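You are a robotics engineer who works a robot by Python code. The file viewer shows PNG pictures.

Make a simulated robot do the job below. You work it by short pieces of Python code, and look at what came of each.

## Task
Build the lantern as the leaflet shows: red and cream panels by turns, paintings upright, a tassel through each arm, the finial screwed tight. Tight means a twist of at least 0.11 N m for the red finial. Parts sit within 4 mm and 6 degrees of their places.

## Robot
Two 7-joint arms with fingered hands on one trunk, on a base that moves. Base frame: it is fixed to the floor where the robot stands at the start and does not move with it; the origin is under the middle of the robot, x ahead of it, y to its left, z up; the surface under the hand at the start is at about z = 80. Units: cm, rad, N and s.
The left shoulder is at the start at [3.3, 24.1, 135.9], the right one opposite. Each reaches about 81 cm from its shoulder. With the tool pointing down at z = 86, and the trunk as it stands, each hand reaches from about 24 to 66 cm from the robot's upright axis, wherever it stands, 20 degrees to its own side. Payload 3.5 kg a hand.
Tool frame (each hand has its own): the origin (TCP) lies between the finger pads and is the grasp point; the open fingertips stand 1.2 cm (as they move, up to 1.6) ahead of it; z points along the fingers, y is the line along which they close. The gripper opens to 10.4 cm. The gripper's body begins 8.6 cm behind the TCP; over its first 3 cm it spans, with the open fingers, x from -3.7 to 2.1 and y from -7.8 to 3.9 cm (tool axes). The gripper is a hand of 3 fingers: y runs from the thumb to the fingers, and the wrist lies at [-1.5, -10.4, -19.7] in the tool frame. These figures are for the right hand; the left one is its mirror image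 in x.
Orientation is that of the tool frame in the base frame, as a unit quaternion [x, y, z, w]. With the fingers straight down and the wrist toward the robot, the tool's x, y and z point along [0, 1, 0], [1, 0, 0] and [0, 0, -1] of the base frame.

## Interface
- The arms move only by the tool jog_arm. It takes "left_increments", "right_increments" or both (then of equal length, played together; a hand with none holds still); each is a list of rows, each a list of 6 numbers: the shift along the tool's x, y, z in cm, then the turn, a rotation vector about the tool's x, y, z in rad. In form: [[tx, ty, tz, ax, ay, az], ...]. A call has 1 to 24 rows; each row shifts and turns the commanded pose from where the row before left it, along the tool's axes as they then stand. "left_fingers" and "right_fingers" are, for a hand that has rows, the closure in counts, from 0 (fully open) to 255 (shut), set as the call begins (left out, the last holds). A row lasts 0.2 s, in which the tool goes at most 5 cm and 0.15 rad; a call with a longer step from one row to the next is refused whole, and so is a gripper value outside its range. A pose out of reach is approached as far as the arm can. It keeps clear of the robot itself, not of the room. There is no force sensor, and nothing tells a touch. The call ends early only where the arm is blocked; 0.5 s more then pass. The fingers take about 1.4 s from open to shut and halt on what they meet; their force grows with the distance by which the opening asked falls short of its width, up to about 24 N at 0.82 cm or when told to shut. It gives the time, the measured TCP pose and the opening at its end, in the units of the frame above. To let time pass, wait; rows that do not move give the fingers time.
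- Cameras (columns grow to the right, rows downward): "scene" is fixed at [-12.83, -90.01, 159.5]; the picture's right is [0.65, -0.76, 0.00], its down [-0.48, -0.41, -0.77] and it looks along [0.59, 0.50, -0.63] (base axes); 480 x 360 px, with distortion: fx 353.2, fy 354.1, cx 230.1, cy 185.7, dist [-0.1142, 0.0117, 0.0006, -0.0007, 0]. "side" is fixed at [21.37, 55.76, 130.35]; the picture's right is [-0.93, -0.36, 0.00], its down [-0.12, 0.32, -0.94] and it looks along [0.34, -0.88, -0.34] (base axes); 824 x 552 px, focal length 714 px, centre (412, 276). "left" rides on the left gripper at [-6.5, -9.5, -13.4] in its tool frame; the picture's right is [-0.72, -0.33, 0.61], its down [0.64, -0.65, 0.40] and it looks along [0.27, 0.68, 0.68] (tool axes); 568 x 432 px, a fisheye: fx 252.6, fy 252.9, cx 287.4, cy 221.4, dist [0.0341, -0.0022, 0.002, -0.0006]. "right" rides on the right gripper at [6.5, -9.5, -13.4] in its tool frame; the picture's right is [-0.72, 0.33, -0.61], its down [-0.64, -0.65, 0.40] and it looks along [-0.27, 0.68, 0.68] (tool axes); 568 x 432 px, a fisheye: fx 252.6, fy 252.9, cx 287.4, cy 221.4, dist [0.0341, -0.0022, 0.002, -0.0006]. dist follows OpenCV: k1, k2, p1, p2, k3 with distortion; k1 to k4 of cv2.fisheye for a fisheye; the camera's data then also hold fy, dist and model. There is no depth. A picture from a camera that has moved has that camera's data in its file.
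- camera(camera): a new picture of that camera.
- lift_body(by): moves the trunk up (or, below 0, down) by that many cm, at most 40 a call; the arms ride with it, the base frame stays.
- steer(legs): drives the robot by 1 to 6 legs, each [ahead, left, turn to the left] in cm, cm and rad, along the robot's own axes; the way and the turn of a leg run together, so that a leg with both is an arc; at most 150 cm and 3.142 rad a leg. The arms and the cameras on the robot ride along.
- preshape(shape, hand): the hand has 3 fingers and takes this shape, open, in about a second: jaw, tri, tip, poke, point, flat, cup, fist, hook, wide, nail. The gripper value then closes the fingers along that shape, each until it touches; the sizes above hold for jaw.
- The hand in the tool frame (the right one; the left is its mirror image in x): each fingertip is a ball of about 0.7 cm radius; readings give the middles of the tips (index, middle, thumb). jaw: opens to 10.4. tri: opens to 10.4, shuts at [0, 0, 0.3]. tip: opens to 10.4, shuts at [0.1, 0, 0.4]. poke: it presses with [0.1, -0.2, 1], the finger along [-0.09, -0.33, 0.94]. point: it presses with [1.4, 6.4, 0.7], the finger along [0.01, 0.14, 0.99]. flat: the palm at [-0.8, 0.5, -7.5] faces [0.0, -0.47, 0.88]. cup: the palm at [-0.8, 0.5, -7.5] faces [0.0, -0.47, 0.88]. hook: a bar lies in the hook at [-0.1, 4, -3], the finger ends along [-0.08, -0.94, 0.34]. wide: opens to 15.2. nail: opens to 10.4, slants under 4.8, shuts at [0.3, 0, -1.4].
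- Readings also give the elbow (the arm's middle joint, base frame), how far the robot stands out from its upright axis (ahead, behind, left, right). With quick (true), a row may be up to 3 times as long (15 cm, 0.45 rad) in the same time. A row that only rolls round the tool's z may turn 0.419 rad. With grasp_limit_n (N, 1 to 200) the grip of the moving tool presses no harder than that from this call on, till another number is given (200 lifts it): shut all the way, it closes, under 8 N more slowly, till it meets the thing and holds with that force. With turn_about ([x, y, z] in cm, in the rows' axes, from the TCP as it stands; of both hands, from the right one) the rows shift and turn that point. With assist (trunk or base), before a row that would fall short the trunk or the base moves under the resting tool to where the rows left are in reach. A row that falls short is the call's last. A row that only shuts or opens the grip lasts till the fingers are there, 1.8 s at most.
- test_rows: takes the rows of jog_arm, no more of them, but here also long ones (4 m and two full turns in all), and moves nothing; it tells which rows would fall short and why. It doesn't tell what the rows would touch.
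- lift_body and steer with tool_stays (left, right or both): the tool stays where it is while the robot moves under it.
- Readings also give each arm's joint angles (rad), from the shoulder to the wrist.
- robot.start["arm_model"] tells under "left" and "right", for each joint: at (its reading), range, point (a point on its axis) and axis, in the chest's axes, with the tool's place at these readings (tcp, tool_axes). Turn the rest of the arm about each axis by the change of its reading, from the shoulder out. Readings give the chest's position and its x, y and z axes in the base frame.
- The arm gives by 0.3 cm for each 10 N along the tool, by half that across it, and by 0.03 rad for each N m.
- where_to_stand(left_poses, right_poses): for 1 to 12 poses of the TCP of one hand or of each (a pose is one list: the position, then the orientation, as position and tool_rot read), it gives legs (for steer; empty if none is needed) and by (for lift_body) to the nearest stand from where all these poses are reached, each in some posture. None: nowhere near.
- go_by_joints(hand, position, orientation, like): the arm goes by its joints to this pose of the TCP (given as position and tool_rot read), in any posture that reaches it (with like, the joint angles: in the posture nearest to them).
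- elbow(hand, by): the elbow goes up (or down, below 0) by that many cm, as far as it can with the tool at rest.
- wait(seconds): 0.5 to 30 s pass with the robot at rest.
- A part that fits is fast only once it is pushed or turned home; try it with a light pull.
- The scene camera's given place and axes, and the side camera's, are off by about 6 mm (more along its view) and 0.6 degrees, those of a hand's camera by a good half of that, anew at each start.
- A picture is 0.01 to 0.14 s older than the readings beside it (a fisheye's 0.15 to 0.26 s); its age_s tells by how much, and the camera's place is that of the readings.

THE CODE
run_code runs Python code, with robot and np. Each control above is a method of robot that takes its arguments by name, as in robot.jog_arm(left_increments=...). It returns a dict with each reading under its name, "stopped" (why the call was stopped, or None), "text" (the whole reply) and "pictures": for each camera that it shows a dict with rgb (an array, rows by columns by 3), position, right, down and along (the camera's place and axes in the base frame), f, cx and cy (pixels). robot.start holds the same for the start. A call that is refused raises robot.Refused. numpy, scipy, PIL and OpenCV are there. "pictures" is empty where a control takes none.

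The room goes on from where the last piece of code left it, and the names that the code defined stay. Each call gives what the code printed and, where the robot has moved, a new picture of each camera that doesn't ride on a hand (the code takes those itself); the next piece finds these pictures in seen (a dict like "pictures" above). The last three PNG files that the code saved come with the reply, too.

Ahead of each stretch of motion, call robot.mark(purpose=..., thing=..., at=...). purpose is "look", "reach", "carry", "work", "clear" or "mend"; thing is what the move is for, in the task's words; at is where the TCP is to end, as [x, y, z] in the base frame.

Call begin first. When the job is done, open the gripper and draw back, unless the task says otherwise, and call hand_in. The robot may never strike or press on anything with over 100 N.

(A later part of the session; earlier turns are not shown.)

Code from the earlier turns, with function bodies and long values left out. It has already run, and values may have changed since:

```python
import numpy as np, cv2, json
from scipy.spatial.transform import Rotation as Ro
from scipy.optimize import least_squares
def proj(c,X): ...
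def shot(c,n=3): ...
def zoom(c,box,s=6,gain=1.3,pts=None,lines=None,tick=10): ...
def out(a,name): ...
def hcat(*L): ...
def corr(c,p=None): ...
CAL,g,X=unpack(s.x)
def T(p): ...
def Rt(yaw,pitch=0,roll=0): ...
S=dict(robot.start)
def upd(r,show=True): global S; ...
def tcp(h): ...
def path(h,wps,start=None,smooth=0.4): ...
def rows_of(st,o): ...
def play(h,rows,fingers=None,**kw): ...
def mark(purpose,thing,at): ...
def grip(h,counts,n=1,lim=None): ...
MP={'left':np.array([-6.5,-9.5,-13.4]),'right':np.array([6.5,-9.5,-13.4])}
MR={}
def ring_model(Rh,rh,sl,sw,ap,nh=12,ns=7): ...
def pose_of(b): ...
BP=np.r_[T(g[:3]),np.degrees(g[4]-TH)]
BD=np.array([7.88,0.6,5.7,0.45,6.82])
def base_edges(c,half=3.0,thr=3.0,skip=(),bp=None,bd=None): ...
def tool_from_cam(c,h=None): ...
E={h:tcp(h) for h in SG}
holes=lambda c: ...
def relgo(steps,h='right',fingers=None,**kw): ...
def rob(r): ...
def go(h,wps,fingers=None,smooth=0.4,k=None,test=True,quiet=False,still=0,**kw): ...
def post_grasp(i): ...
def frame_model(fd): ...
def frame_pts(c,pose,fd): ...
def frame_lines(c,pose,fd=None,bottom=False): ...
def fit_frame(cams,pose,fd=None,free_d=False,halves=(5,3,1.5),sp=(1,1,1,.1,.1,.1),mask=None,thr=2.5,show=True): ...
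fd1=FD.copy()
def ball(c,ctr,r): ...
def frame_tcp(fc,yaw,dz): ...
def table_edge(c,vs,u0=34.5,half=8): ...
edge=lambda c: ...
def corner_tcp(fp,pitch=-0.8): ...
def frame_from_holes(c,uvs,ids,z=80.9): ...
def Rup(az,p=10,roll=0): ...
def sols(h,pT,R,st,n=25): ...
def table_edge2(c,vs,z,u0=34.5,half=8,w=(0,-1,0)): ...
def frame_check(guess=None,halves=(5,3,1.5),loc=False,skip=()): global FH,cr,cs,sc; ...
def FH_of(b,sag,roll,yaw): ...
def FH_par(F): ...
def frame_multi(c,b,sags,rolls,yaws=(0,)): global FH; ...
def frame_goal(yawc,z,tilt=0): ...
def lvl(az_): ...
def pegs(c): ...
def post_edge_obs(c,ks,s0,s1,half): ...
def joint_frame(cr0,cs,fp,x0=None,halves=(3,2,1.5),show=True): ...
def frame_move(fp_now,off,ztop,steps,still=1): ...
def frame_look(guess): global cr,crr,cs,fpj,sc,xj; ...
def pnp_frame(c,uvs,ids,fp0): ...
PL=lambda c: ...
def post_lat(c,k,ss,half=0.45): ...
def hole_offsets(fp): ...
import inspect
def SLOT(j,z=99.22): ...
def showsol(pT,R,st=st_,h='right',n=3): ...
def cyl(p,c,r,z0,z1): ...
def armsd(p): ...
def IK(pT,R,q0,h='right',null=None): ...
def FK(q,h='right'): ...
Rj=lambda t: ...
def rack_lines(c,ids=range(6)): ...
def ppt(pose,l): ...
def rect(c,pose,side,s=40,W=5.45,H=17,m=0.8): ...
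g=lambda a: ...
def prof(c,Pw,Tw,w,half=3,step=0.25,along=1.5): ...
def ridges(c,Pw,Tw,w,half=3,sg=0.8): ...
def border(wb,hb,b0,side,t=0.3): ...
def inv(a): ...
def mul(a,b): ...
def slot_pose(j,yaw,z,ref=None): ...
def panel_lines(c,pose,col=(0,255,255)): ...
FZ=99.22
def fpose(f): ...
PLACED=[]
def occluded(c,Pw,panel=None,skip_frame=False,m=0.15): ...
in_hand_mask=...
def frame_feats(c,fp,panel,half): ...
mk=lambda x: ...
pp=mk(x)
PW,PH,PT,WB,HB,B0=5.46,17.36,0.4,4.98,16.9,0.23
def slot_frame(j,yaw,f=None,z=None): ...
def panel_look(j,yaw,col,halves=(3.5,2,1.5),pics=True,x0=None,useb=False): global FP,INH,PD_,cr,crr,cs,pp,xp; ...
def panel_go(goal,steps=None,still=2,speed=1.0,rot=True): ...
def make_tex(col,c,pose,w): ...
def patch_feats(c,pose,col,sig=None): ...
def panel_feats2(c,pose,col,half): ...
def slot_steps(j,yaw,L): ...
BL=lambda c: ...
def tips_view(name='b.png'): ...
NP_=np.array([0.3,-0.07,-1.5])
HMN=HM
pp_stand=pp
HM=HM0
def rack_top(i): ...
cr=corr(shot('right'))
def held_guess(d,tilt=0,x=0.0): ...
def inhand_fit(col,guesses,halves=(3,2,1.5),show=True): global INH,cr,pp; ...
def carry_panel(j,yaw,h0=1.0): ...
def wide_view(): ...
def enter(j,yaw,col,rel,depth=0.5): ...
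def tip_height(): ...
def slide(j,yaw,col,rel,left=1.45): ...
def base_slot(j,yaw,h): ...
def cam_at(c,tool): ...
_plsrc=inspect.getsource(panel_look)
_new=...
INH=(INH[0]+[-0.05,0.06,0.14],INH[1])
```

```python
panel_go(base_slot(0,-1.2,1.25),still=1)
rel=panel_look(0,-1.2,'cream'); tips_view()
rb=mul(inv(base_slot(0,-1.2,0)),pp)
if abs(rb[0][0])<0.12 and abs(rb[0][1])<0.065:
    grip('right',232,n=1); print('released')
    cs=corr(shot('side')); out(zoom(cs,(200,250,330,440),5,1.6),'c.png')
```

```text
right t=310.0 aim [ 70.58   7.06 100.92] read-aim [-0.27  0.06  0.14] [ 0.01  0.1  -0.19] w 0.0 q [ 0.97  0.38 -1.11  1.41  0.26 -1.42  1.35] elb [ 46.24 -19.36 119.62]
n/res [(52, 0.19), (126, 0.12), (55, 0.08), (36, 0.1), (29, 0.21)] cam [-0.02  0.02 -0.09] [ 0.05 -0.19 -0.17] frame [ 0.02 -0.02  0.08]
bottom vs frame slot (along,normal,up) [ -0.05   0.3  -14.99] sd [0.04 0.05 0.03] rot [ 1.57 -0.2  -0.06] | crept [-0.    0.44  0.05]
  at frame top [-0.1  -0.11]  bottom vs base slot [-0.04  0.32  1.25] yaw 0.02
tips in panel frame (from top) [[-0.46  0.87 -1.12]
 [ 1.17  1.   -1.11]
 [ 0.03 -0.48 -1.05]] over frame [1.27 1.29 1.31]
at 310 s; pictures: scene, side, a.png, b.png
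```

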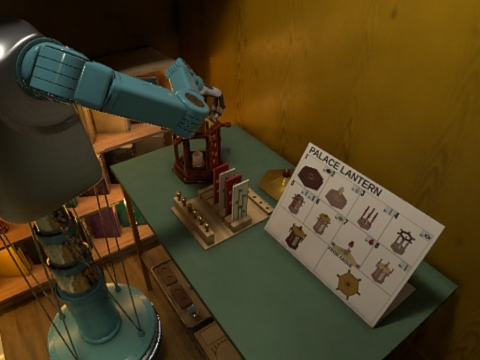

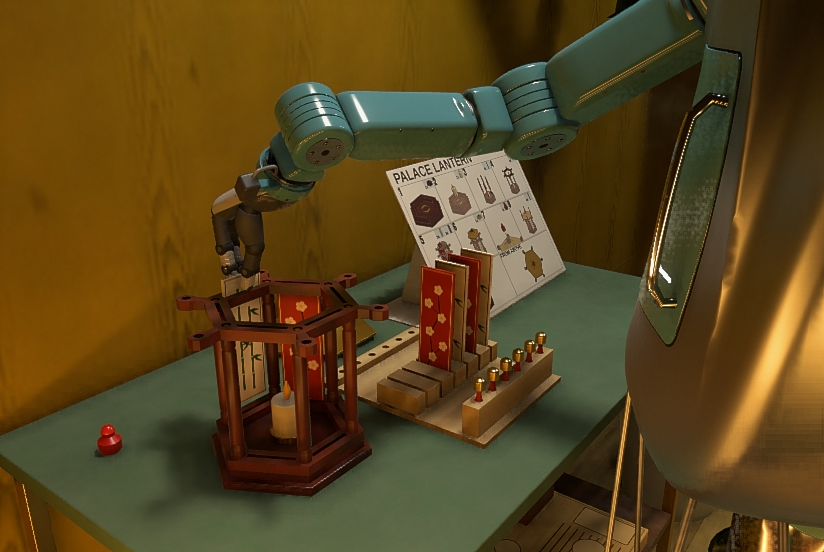

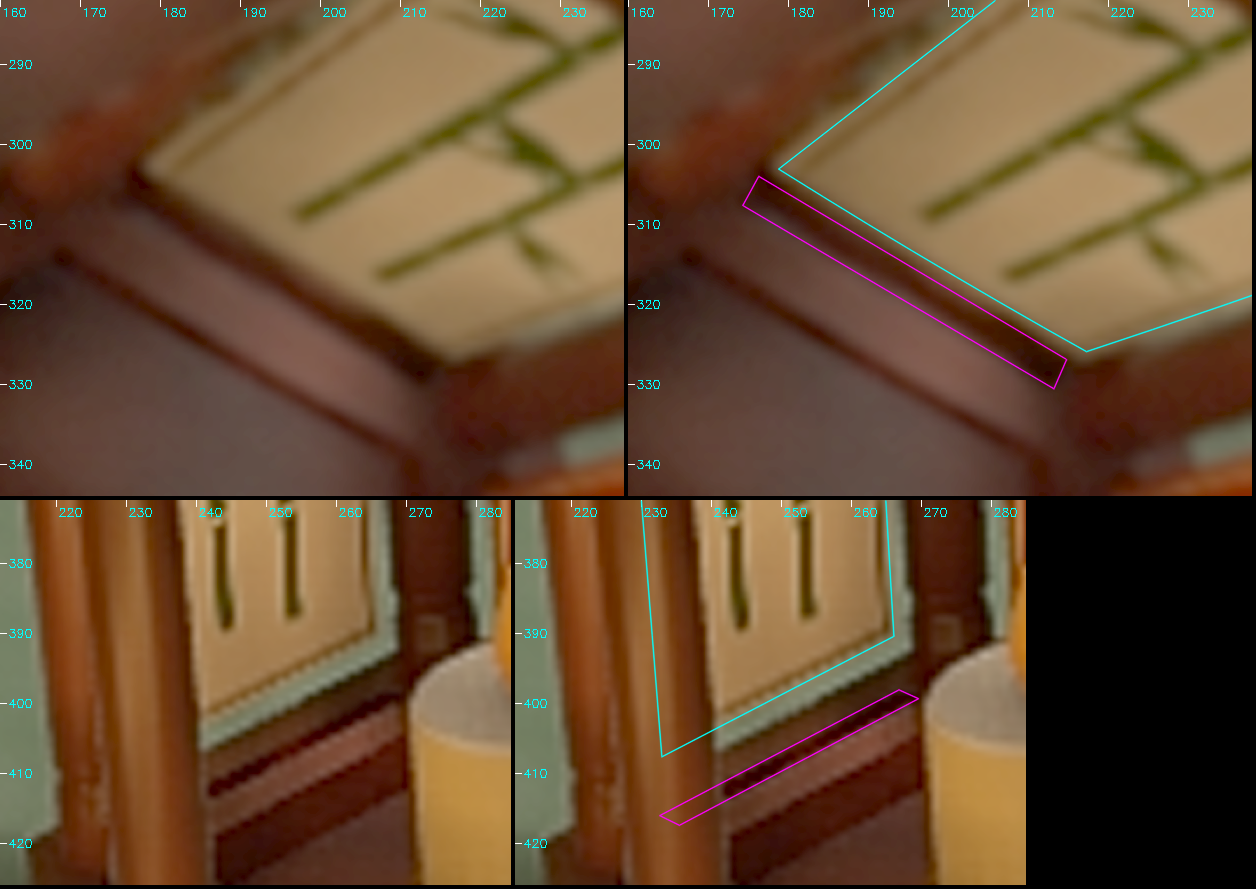

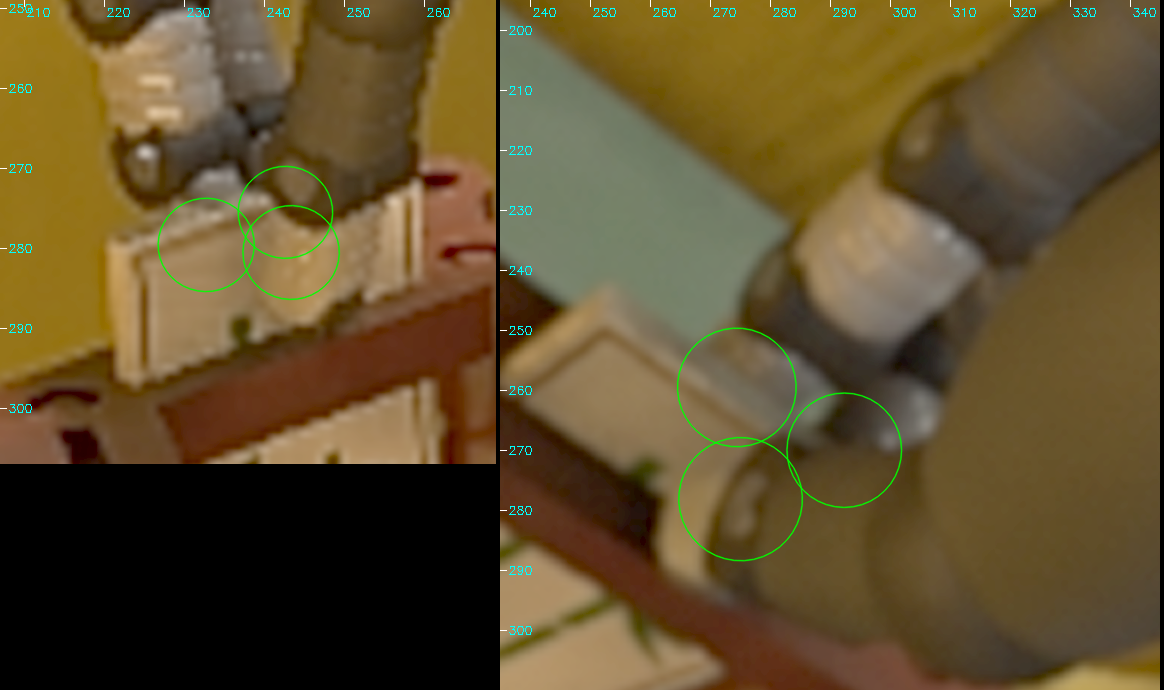

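```python
def try_release(j,yaw,col,h,tol=(0.12,0.065)):
    global cs
    panel_go(base_slot(j,yaw,h),still=1)
    rel=panel_look(j,yaw,col); print(S['right_fingertips'],tip_height())
    rb=mul(inv(base_slot(j,yaw,0)),pp)
    if abs(rb[0][0])<tol[0] and abs(rb[0][1])<tol[1]:
        grip('right',232,n=1); print('released')
        c_=corr(shot('right')); cs=corr(shot('side')); out(hcat(zoom(c_,(150,200,330,350),4,1.9),zoom(cs,(200,250,390,480),3,1.6)),'c.png'); return True
    return False
try_release(0,-1.2,'cream',1.22)
```

```text
right t=310.7 aim [ 70.63   7.03 100.89] read-aim [-0.29 -0.14  0.02] [-0.09 -0.52 -0.54] w 0.0 q [ 0.97  0.38 -1.1   1.39  0.28 -1.42  1.33] elb [ 46.72 -19.05 119.77]
n/res [(46, 0.18), (126, 0.11), (51, 0.08), (40, 0.13), (26, 0.27)] cam [-0.03  0.19 -0.08] [0.51 0.05 0.32] frame [ 0.06 -0.01  0.12]
bottom vs frame slot (along,normal,up) [  0.01  -0.02 -15.08] sd [0.04 0.04 0.03] rot [ 0.24 -0.03 -0.27] | crept [-0.12 -0.04  0.06]
  at frame top [ 0.01 -0.08]  bottom vs base slot [0.01 0.04 1.15] yaw -0.15
[[0.54, 0.42, 0.49], [-1.08, 0.66, 0.44], [-0.03, -0.89, 0.33]] 1.2288683055109146
right t=312.0 width 0.79 [[0.57, 1.2, 0.5], [-1.07, 1.19, 0.4], [-0.01, -1.34, 0.31]]
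released
at 312 s; pictures: scene, side, a.png, c.png
```

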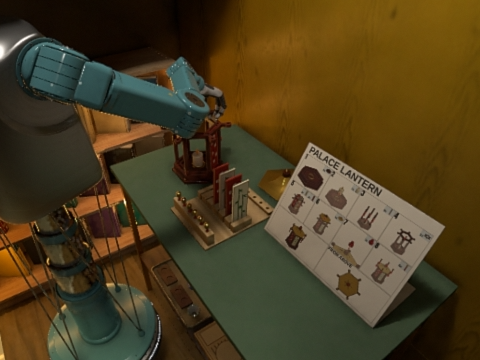

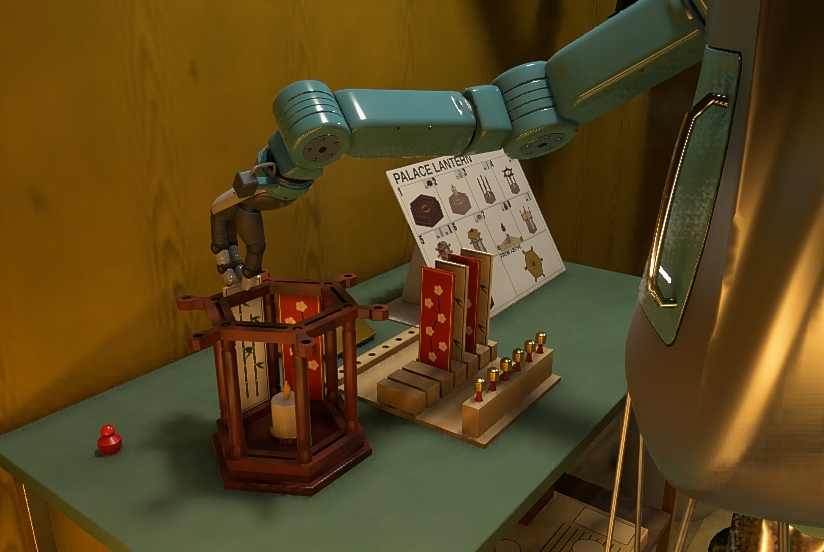

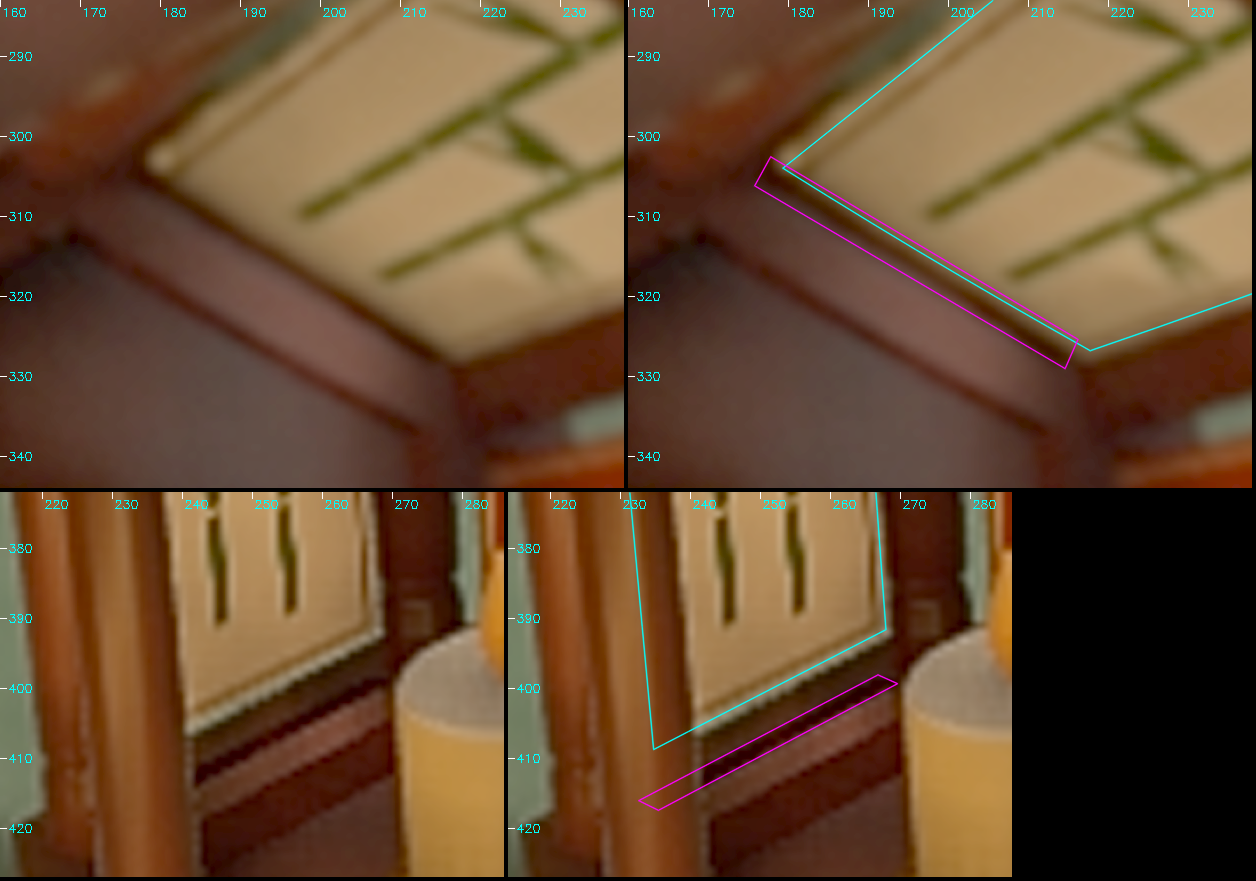

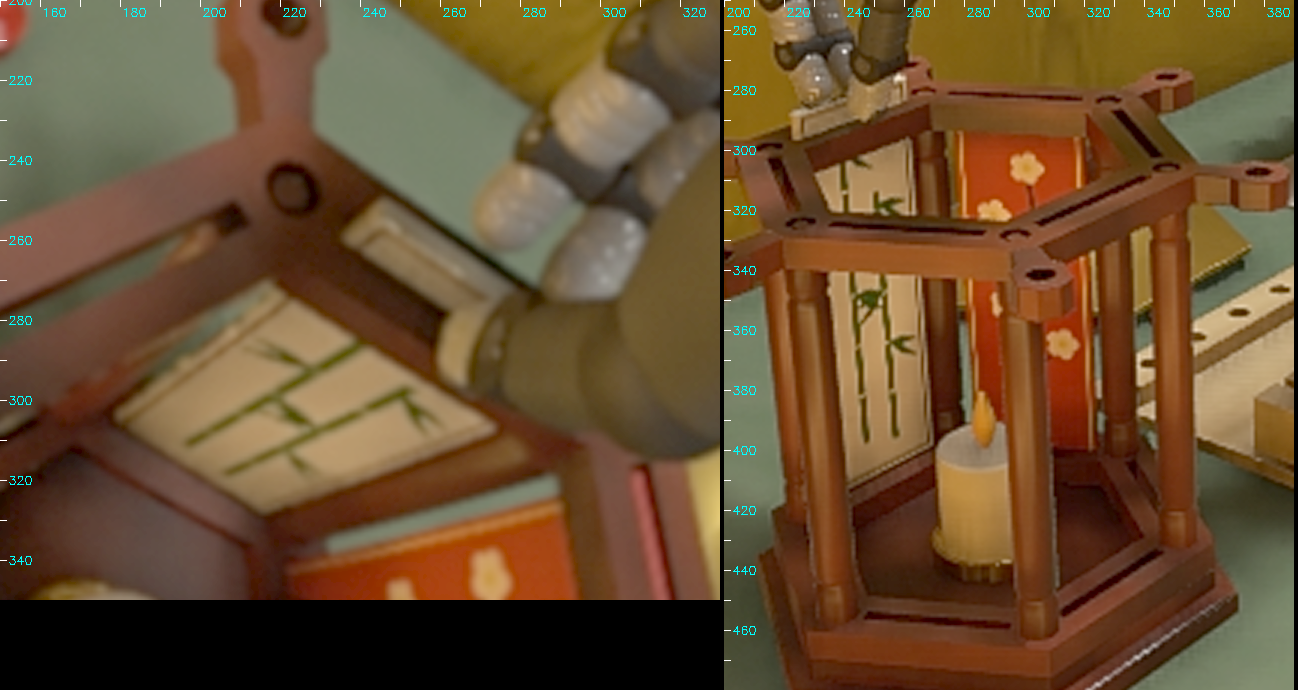

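```python
E['right']=tool_from_cam(cr)
INH=(INH[0]+[0,0,1.15],INH[1])
rel=panel_look(0,-1.2,'cream',pics=False); rel=panel_look(0,-1.2,'cream'); tips_view()
```

```text
n/res [(50, 0.16), (127, 0.11), (58, 0.05), (39, 0.11), (25, 0.18)] cam [-0.09 -0.05  0.02] [-0.23  0.46  0.16] frame [ 0.06 -0.05 -0.21]
bottom vs frame slot (along,normal,up) [  0.22   0.22 -16.24] sd [0.05 0.06 0.04] rot [ 0.67 -0.29 -0.8 ] | crept [-0.2   0.13  0.01]
  at frame top [0.14 0.03]  bottom vs base slot [ 0.3   0.28 -0.  ] yaw -1.02
n/res [(49, 0.21), (127, 0.12), (58, 0.04), (39, 0.1), (25, 0.19)] cam [-0.09 -0.06  0.03] [-0.26  0.47  0.19] frame [ 0.06 -0.05 -0.22]
bottom vs frame slot (along,normal,up) [  0.23   0.22 -16.24] sd [0.05 0.05 0.03] rot [ 0.66 -0.29 -0.85] | crept [ 0. -0. -0.]
  at frame top [0.14 0.03]  bottom vs base slot [ 0.3   0.28 -0.  ] yaw -1.06
tips in panel frame (from top) [[-0.64  1.52  0.14]
 [ 1.    1.42  0.17]
 [-0.19 -1.06  0.18]] over frame [1.27 1.32 1.28]
at 312 s; pictures: a.png, b.png
```

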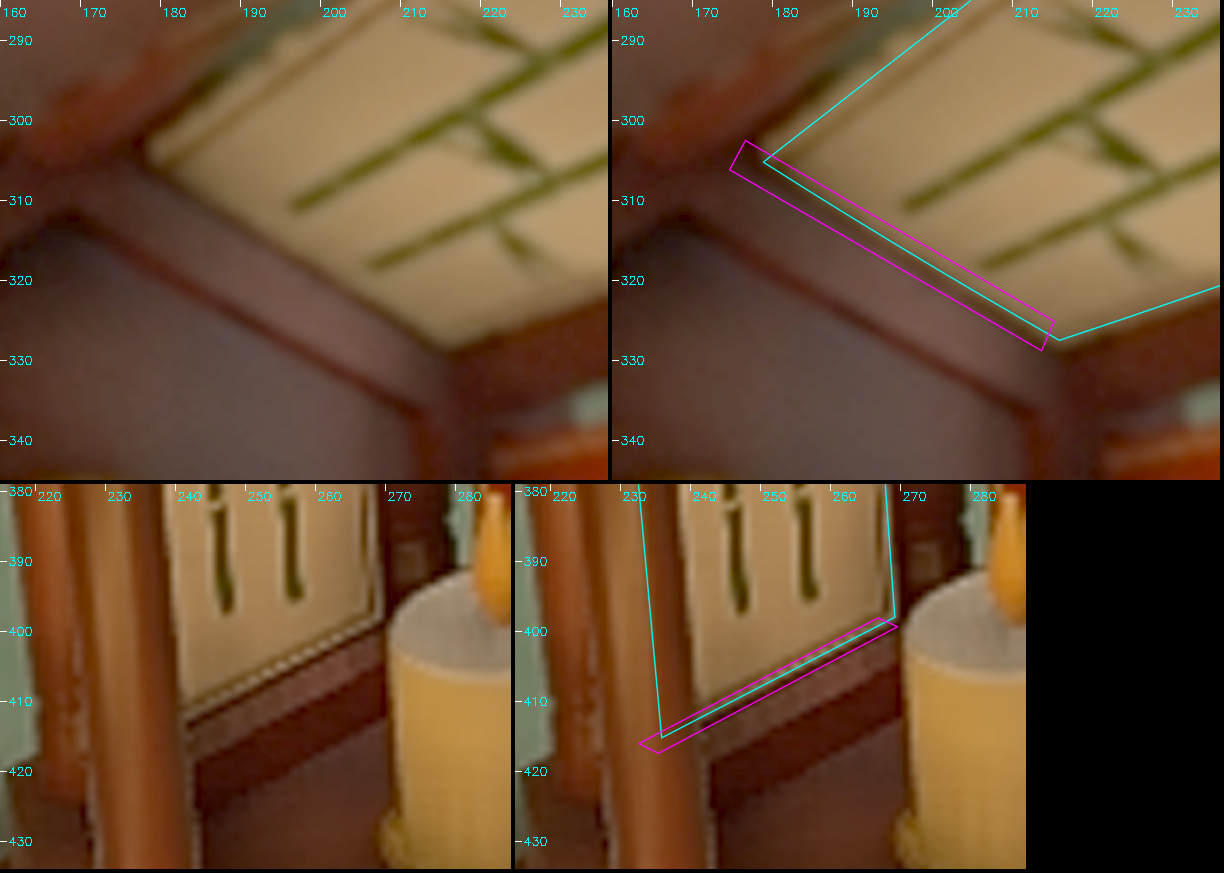

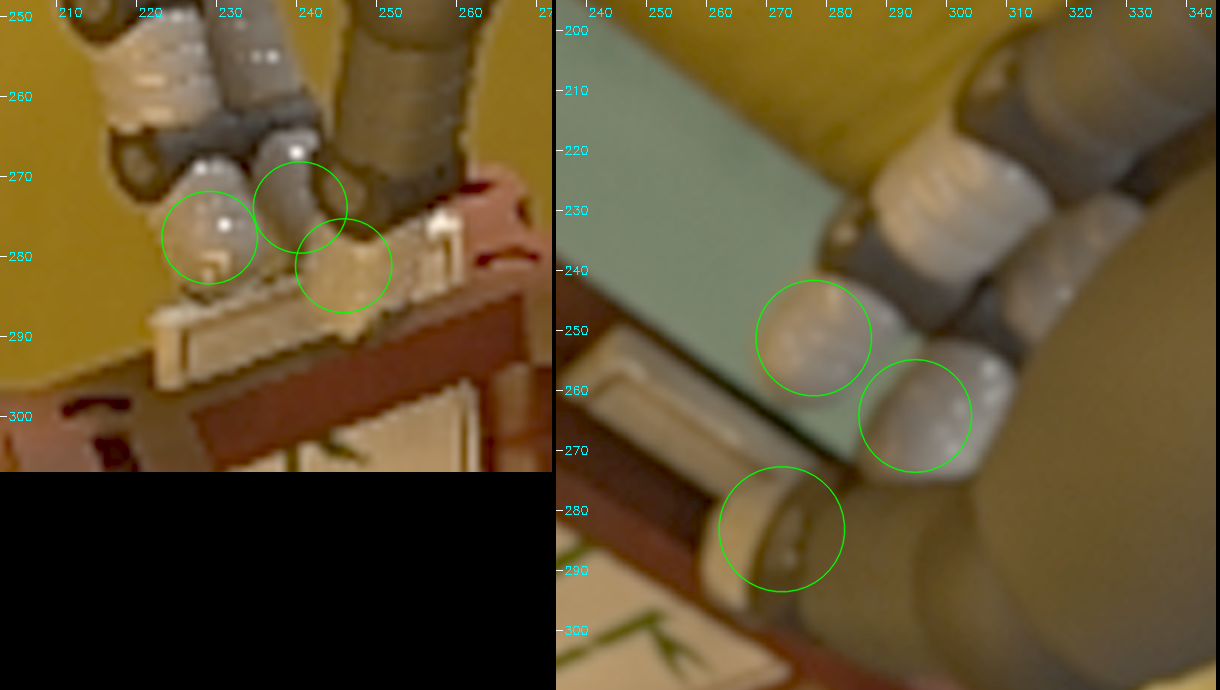

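```python
def to_nail(j,yaw,col):
    global INH,HM,pp_stand
    pp_stand=pp; E['right']=tool_from_cam(cr)
    mark('mend',col+' panel',SLOT(j,98.7))
    relgo([[0,0,0.9],[0,0,0.5]],grasp_limit_n=200)
    upd(robot.preshape(shape='nail',hand='right')); HM=HMN
    top=T(ppt(pp,[0,0,PH])[0]); Rn=Rt(yaw,6); tgt=np.r_[top[:2],FZ+1.15]-T(Rn@NP_); p=T(E['right'][0])
    go('right',[(np.r_[tgt[:2],p[2]-0.3],Rn,0.2,0.015),(tgt,Rn,1.0,0.05)],fingers=218,smooth=0.2,still=2,k=0) if False else None
    st,o=path('right',[(np.r_[tgt[:2],p[2]-0.3],Rn,1,0.05)],start=E['right'],smooth=0.2); o+=[o[-1]]*max(0,5-len(o))
    st2,o2=path('right',[(tgt,Rn,1.1)],start=o[-1],smooth=0.2); o+=o2+[o2[-1]]*2
    play('right',rows_of(st,o),fingers=218); E['right']=o[-1]; print(S['clock'],S['right_gripper_width'],S['right_fingertips'])
    INH=mul(inv(E['right']),pp_stand)
    rel=panel_look(j,yaw,col,halves=(4,3,2,1.5),kread=0.3); tips_view(); return rel
rel=to_nail(0,-1.2,'cream')
```

```text
right t=312.8 aim [ 70.58   6.99 102.3 ] read-aim [-0.26  0.15  0.19] w 0.77 [[0.65, 1.09, 0.4], [-1.07, 1.19, 0.4], [-0.01, -1.34, 0.31]]
316.4 1.39 [[0.29, 1.41, -1.44], [-0.83, -0.36, -4.89], [0.35, -1.51, -1.58]]
n/res [(48, 0.21), (130, 0.12), (59, 0.07), (39, 0.15), (25, 0.22)] cam [ 0.11  0.02 -0.04] [ 0.05 -0.22 -0.04] frame [ 0.06 -0.05 -0.26]
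bottom vs frame slot (along,normal,up) [  0.16   0.17 -16.21] sd [0.04 0.06 0.04] rot [ 0.58 -0.13 -0.53] | crept [0.05 0.07 0.11]
  at frame top [0.13 0.01]  bottom vs base slot [0.25 0.23 0.03] yaw -0.79
tips in panel frame (from top) [[ 0.02  1.42  0.21]
 [ 1.19 -0.64  3.48]
 [ 0.01 -1.5   0.08]] over frame [1.37 4.62 1.22]
at 316 s; pictures: scene, side, a.png, b.png
```

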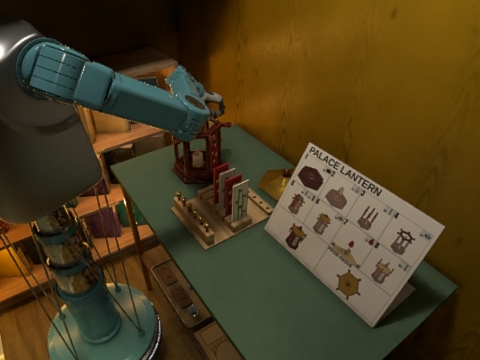

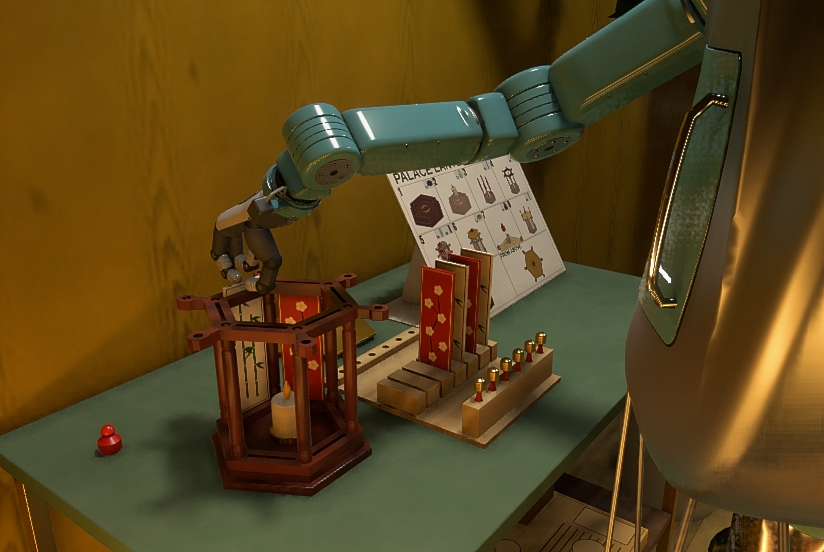

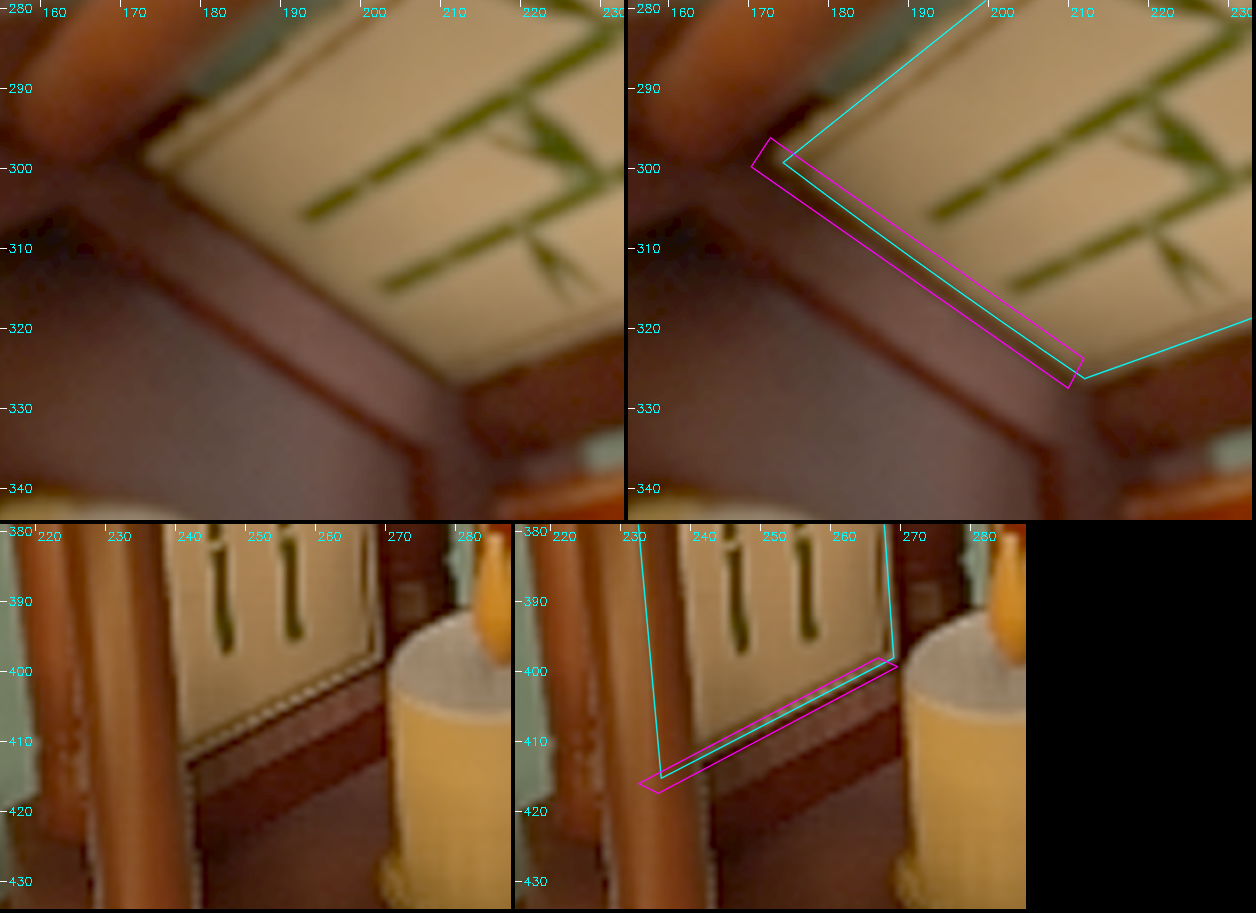

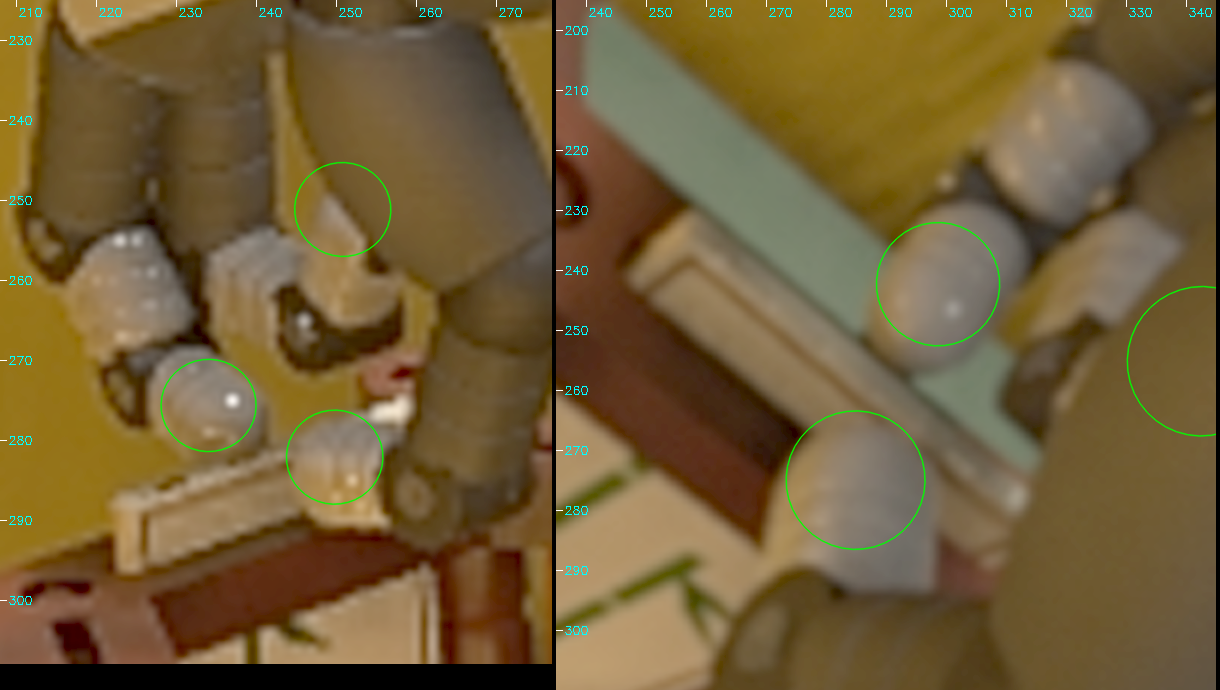

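```python
print(S['clock'],S['right_shape'],S['right_gripper_width'],T(tcp('right')[0]))
E['right']=tool_from_cam(cr); pp_stand=pp
r=relgo(slot_steps(0,-1.2,[[-0.05,0.02,-0.35]]))
r=grip('right',255,n=1,lim=6)
r=grip('right',255,n=2)
INH=mul(inv(E['right']),pp_stand)
rel=panel_look(0,-1.2,'cream',halves=(5,3.5,2,1.5)); tips_view()
```

```text
316.4 nail 1.39 [70.18  6.44 99.15]
right t=317.0 aim [70.47  6.61 98.67] read-aim [-0.27  0.09  0.3 ] w 1.43 [[0.37, 1.42, -1.25], [-0.96, -0.4, -4.7], [0.35, -1.51, -1.58]]
right t=317.6 width 0.86 [[0.34, 0.99, -1.38], [-0.96, -0.4, -4.7], [0.24, -1.12, -1.52]]
right t=318.5 width 0.21 [[0.29, 1.09, -1.41], [-0.96, -0.4, -4.7], [0.33, -0.46, -1.62]]
n/res [(28, 0.25), (133, 0.12), (7, 0.04), (15, 0.21), (13, 0.09)] cam [ 0.49 -0.1   0.55] [0.42 0.42 0.04] frame [ 1.08 -0.16  0.2 ]
bottom vs frame slot (along,normal,up) [  0.89  -0.33 -16.33] sd [0.2  0.33 0.22] rot [-1.05 -1.6  -1.36] | crept [-0.28 -0.39  0.23]
  at frame top [ 0.44 -0.02]  bottom vs base slot [ 1.    0.76 -0.1 ] yaw -1.16
tips in panel frame (from top) [[ 0.1   0.81  0.11]
 [ 1.48 -1.06  3.14]
 [ 0.1  -0.75  0.12]] over frame [1.12 4.22 1.15]
at 319 s; pictures: scene, side, a.png, b.png
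```

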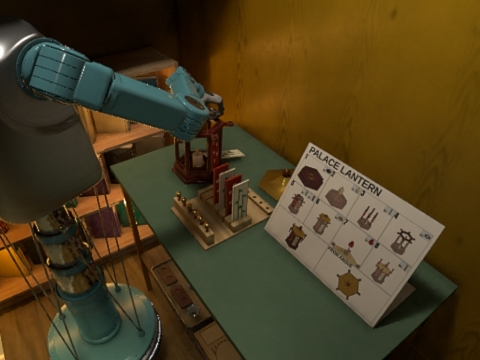

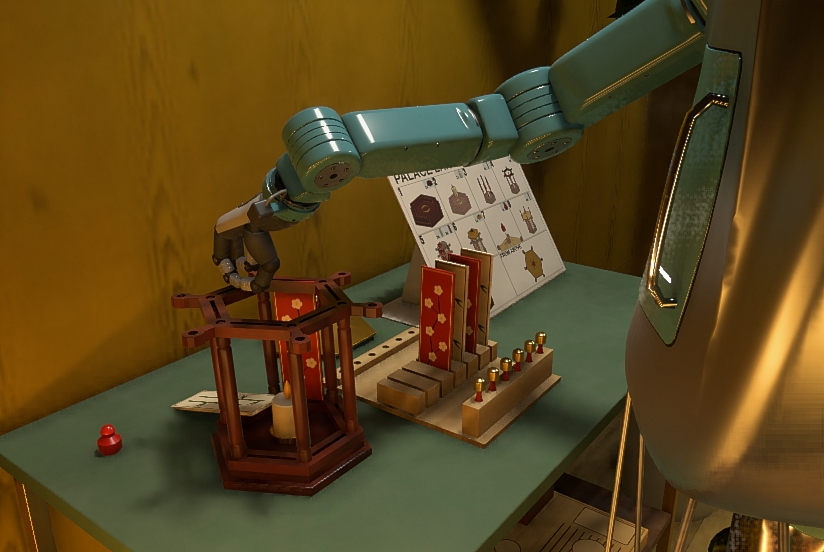

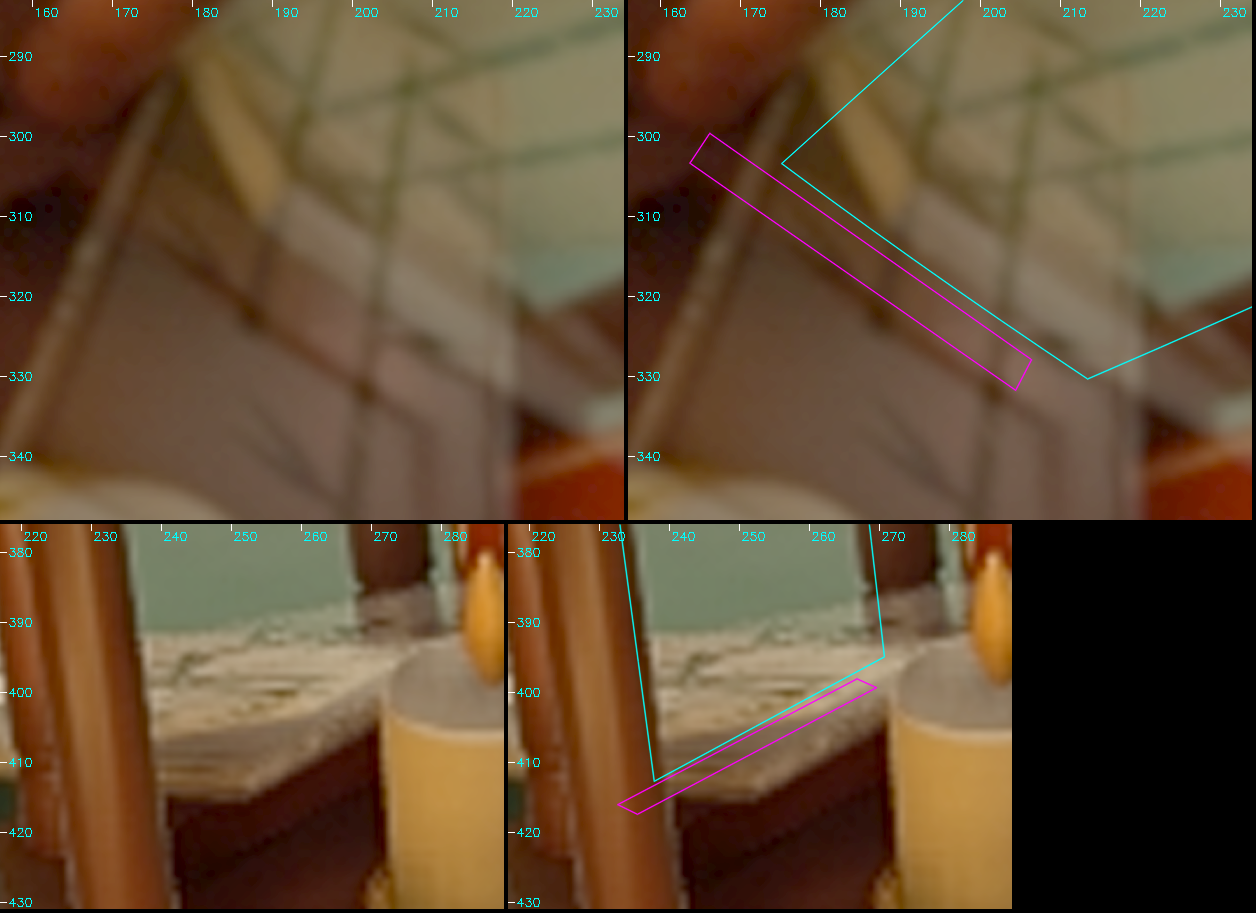

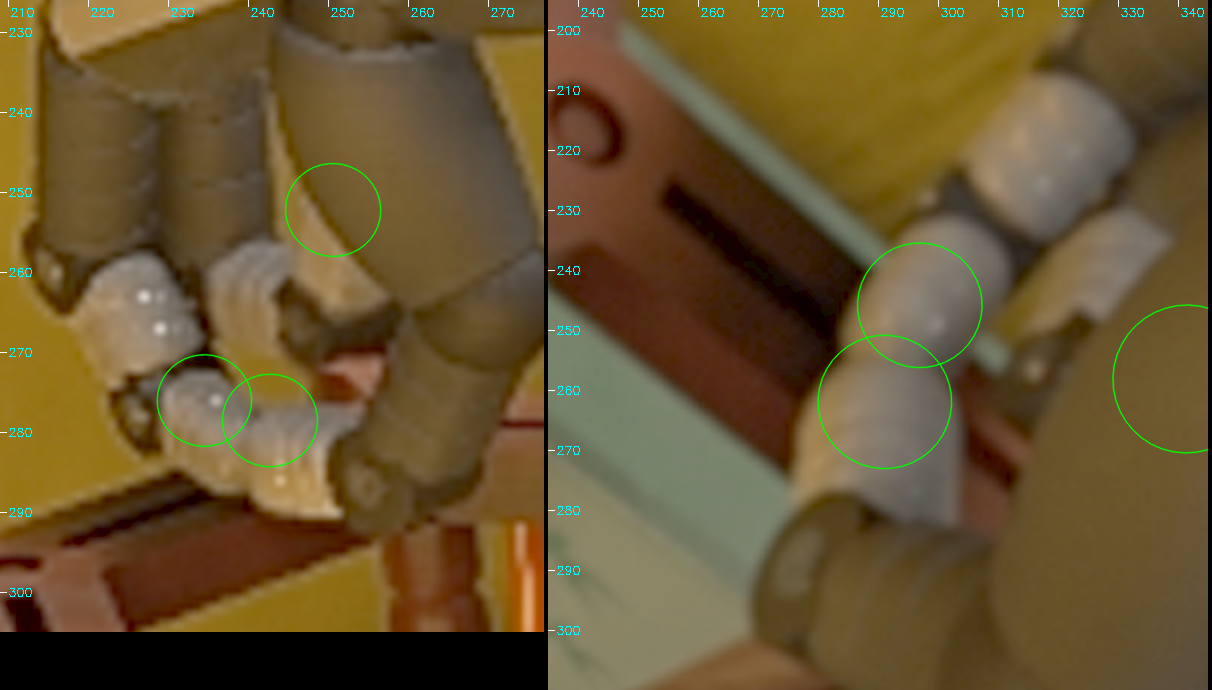

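```python
crr=corr(shot('right')); cs=corr(shot('side')); sc=corr(shot('scene')); print(S['clock'])
out(zoom(crr,(60,120,420,432),3,1.8,tick=20),'a.png')
out(zoom(cs,(150,250,400,500),4,1.6),'b.png')
out(zoom(sc,(160,100,290,200),8,1.8),'c.png')
```

```text
318.5
at 319 s; pictures: a.png, b.png, c.png
```

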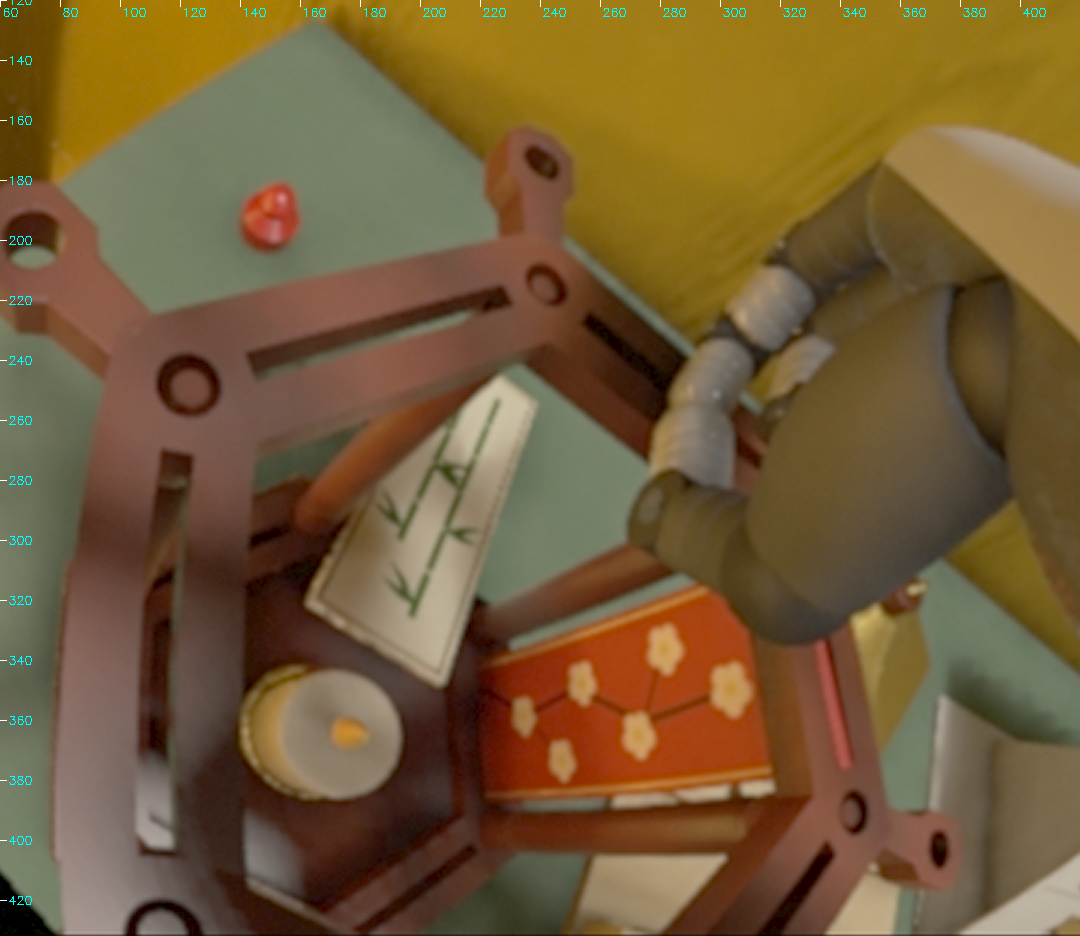

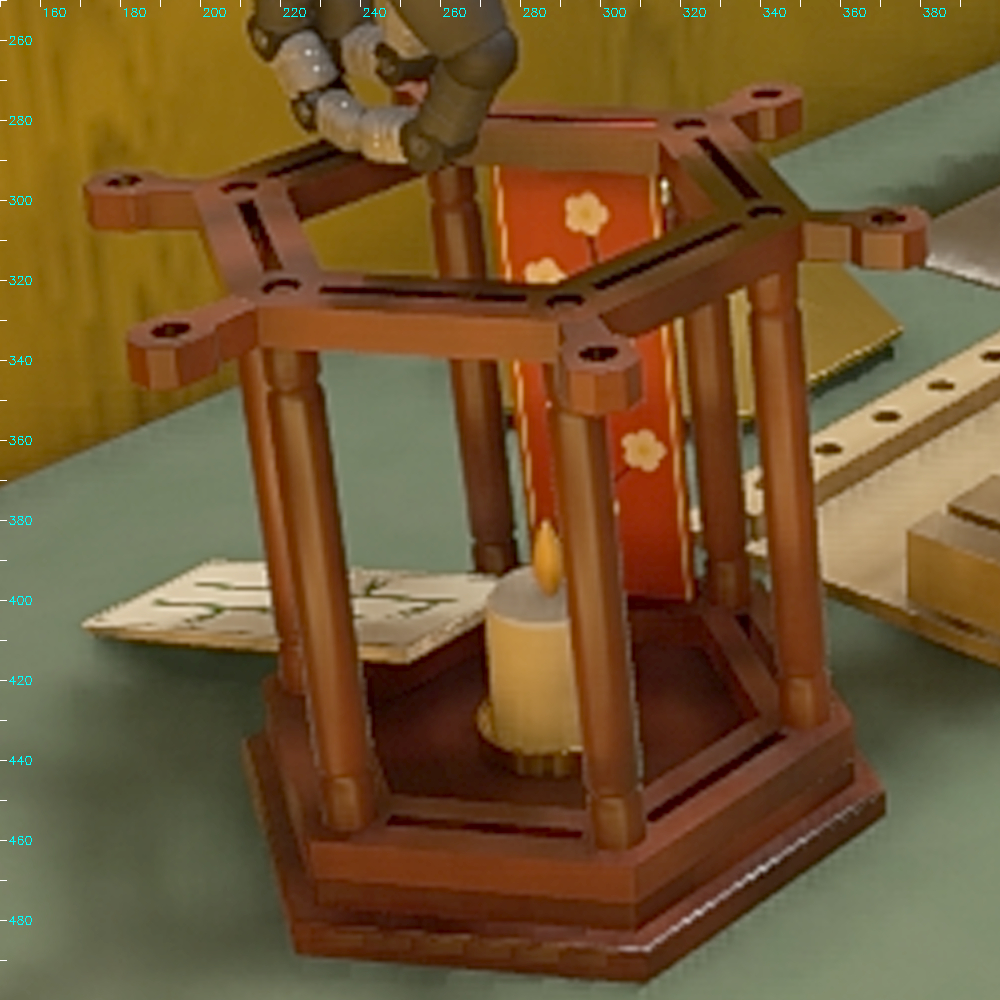

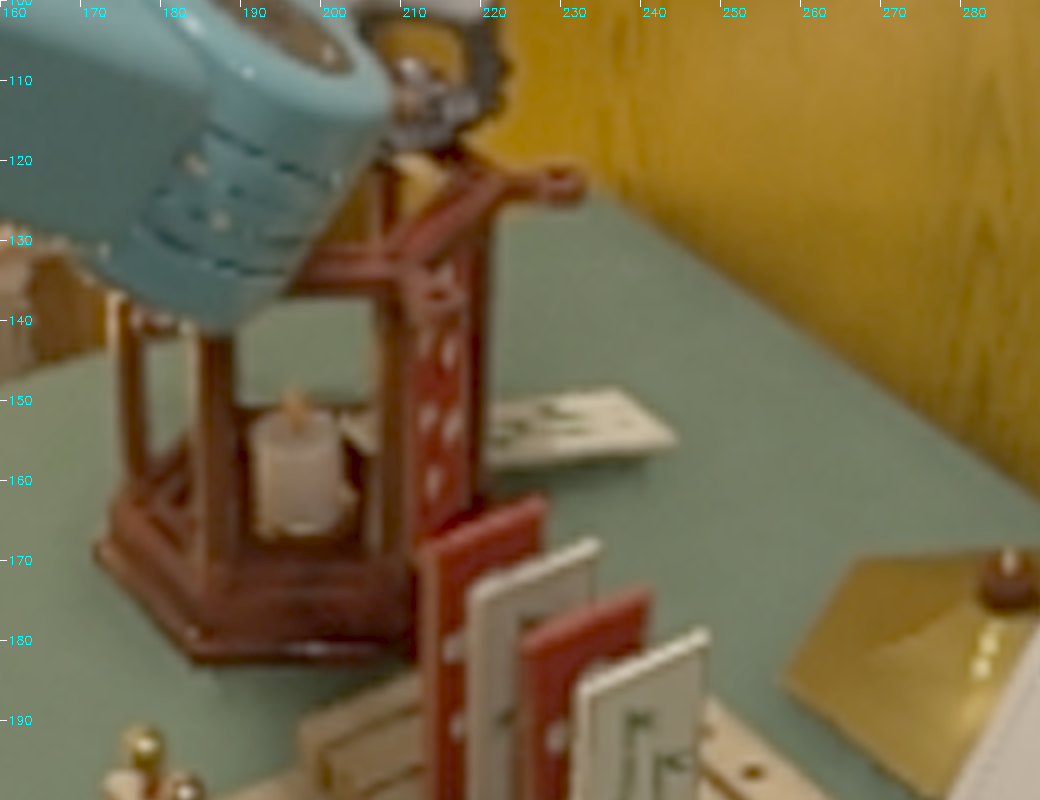

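```python
p=T(E['right'][0]); mark('mend','top frame',p+[-0.6,0,3])
grip('right',222,n=1,lim=200)
r=relgo([[-0.2,0,0.3],[-0.2,0,1.0],[-0.2,0,1.5],[0,0,0],[0,0,0]])
crr=corr(shot('right')); cs=corr(shot('side')); sc=corr(shot('scene'))
FP=np.array([63.46,7.2,BP[3]])
def frame_only(halves=(4,3,2,1.5),cam0=None):
    global cr,FP
    c0=crr if cam0 is None else cam0
    x=np.zeros(9); SG=np.array([.3]*3+[.01]*3+[.3,.3,1.0]); Pb=ppt(pose_of(BP),ring_model(*BD)[0])
    for half in halves:
        c=corr(c0,x[:6]); fp=fpose(FP+x[6:]); D=[frame_feats(cc,fp,None,half) for cc in (c,cs)]
        ib,eb,nb=base_edges(c,min(half,2.5),thr=2.5,skip=tuple(range(6))+tuple(6+(k-1)%6 for k in PLACED)+tuple(12+(k-1)%6 for k in PLACED))
        ok=~occluded(c,Pb[ib])&~in_hand_mask(c,eb); ib,eb,nb=ib[ok],eb[ok],nb[ok]
        def f(x):
            fp=fpose(FP+x[6:]); C=(corr(c0,x[:6]),cs); f.r=[((proj(cc,ppt(fp,d[0]))-d[1])*d[2]).sum(1) for cc,d in zip(C,D)]+[((proj(C[0],Pb[ib])-eb)*nb).sum(1) if len(ib) else np.zeros(0)]
            return np.r_[0.6*rob(np.concatenate(f.r)/0.4),x/SG]
        x=least_squares(f,x,x_scale=SG).x
    f(x); cr=corr(c0,x[:6]); FP=FP+x[6:]
    print('cam',x[:3],np.degrees(x[3:6]),'frame',FP-BP[[0,1,3]],[(len(r_),round(float(np.median(np.abs(r_))),2) if len(r_) else 0) for r_ in f.r])
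frame_only()
out(zoom(cr,(60,160,360,432),4,1.8,tick=10,lines=frame_lines(cr,fpose(FP),fd1,False)),'a.png')
out(zoom(cs,(150,250,400,500),4,1.6,lines=frame_lines(cs,fpose(FP),fd1,False)+holes(cs)),'b.png')
out(zoom(sc,(190,135,260,175),14,1.8),'c.png')
```

```text
right t=320.3 width 1.61 [[0.26, 1.41, -1.41], [-0.88, -0.34, -4.69], [0.18, -1.61, -1.65]]
right t=321.5 aim [ 69.87   6.61 101.47] read-aim [-0.12 -0.09  0.14] w 1.42 [[0.26, 1.41, -1.41], [-0.88, -0.34, -4.69], [0.23, -1.46, -1.51]]
cam [-0.1  -0.15  0.13] [-0.01 -0.14  0.06] frame [ 0.05 -0.02  0.03] [(67, 0.19), (143, 0.13), (24, 0.12)]
at 322 s; pictures: scene, side, a.png, b.png, c.png
```

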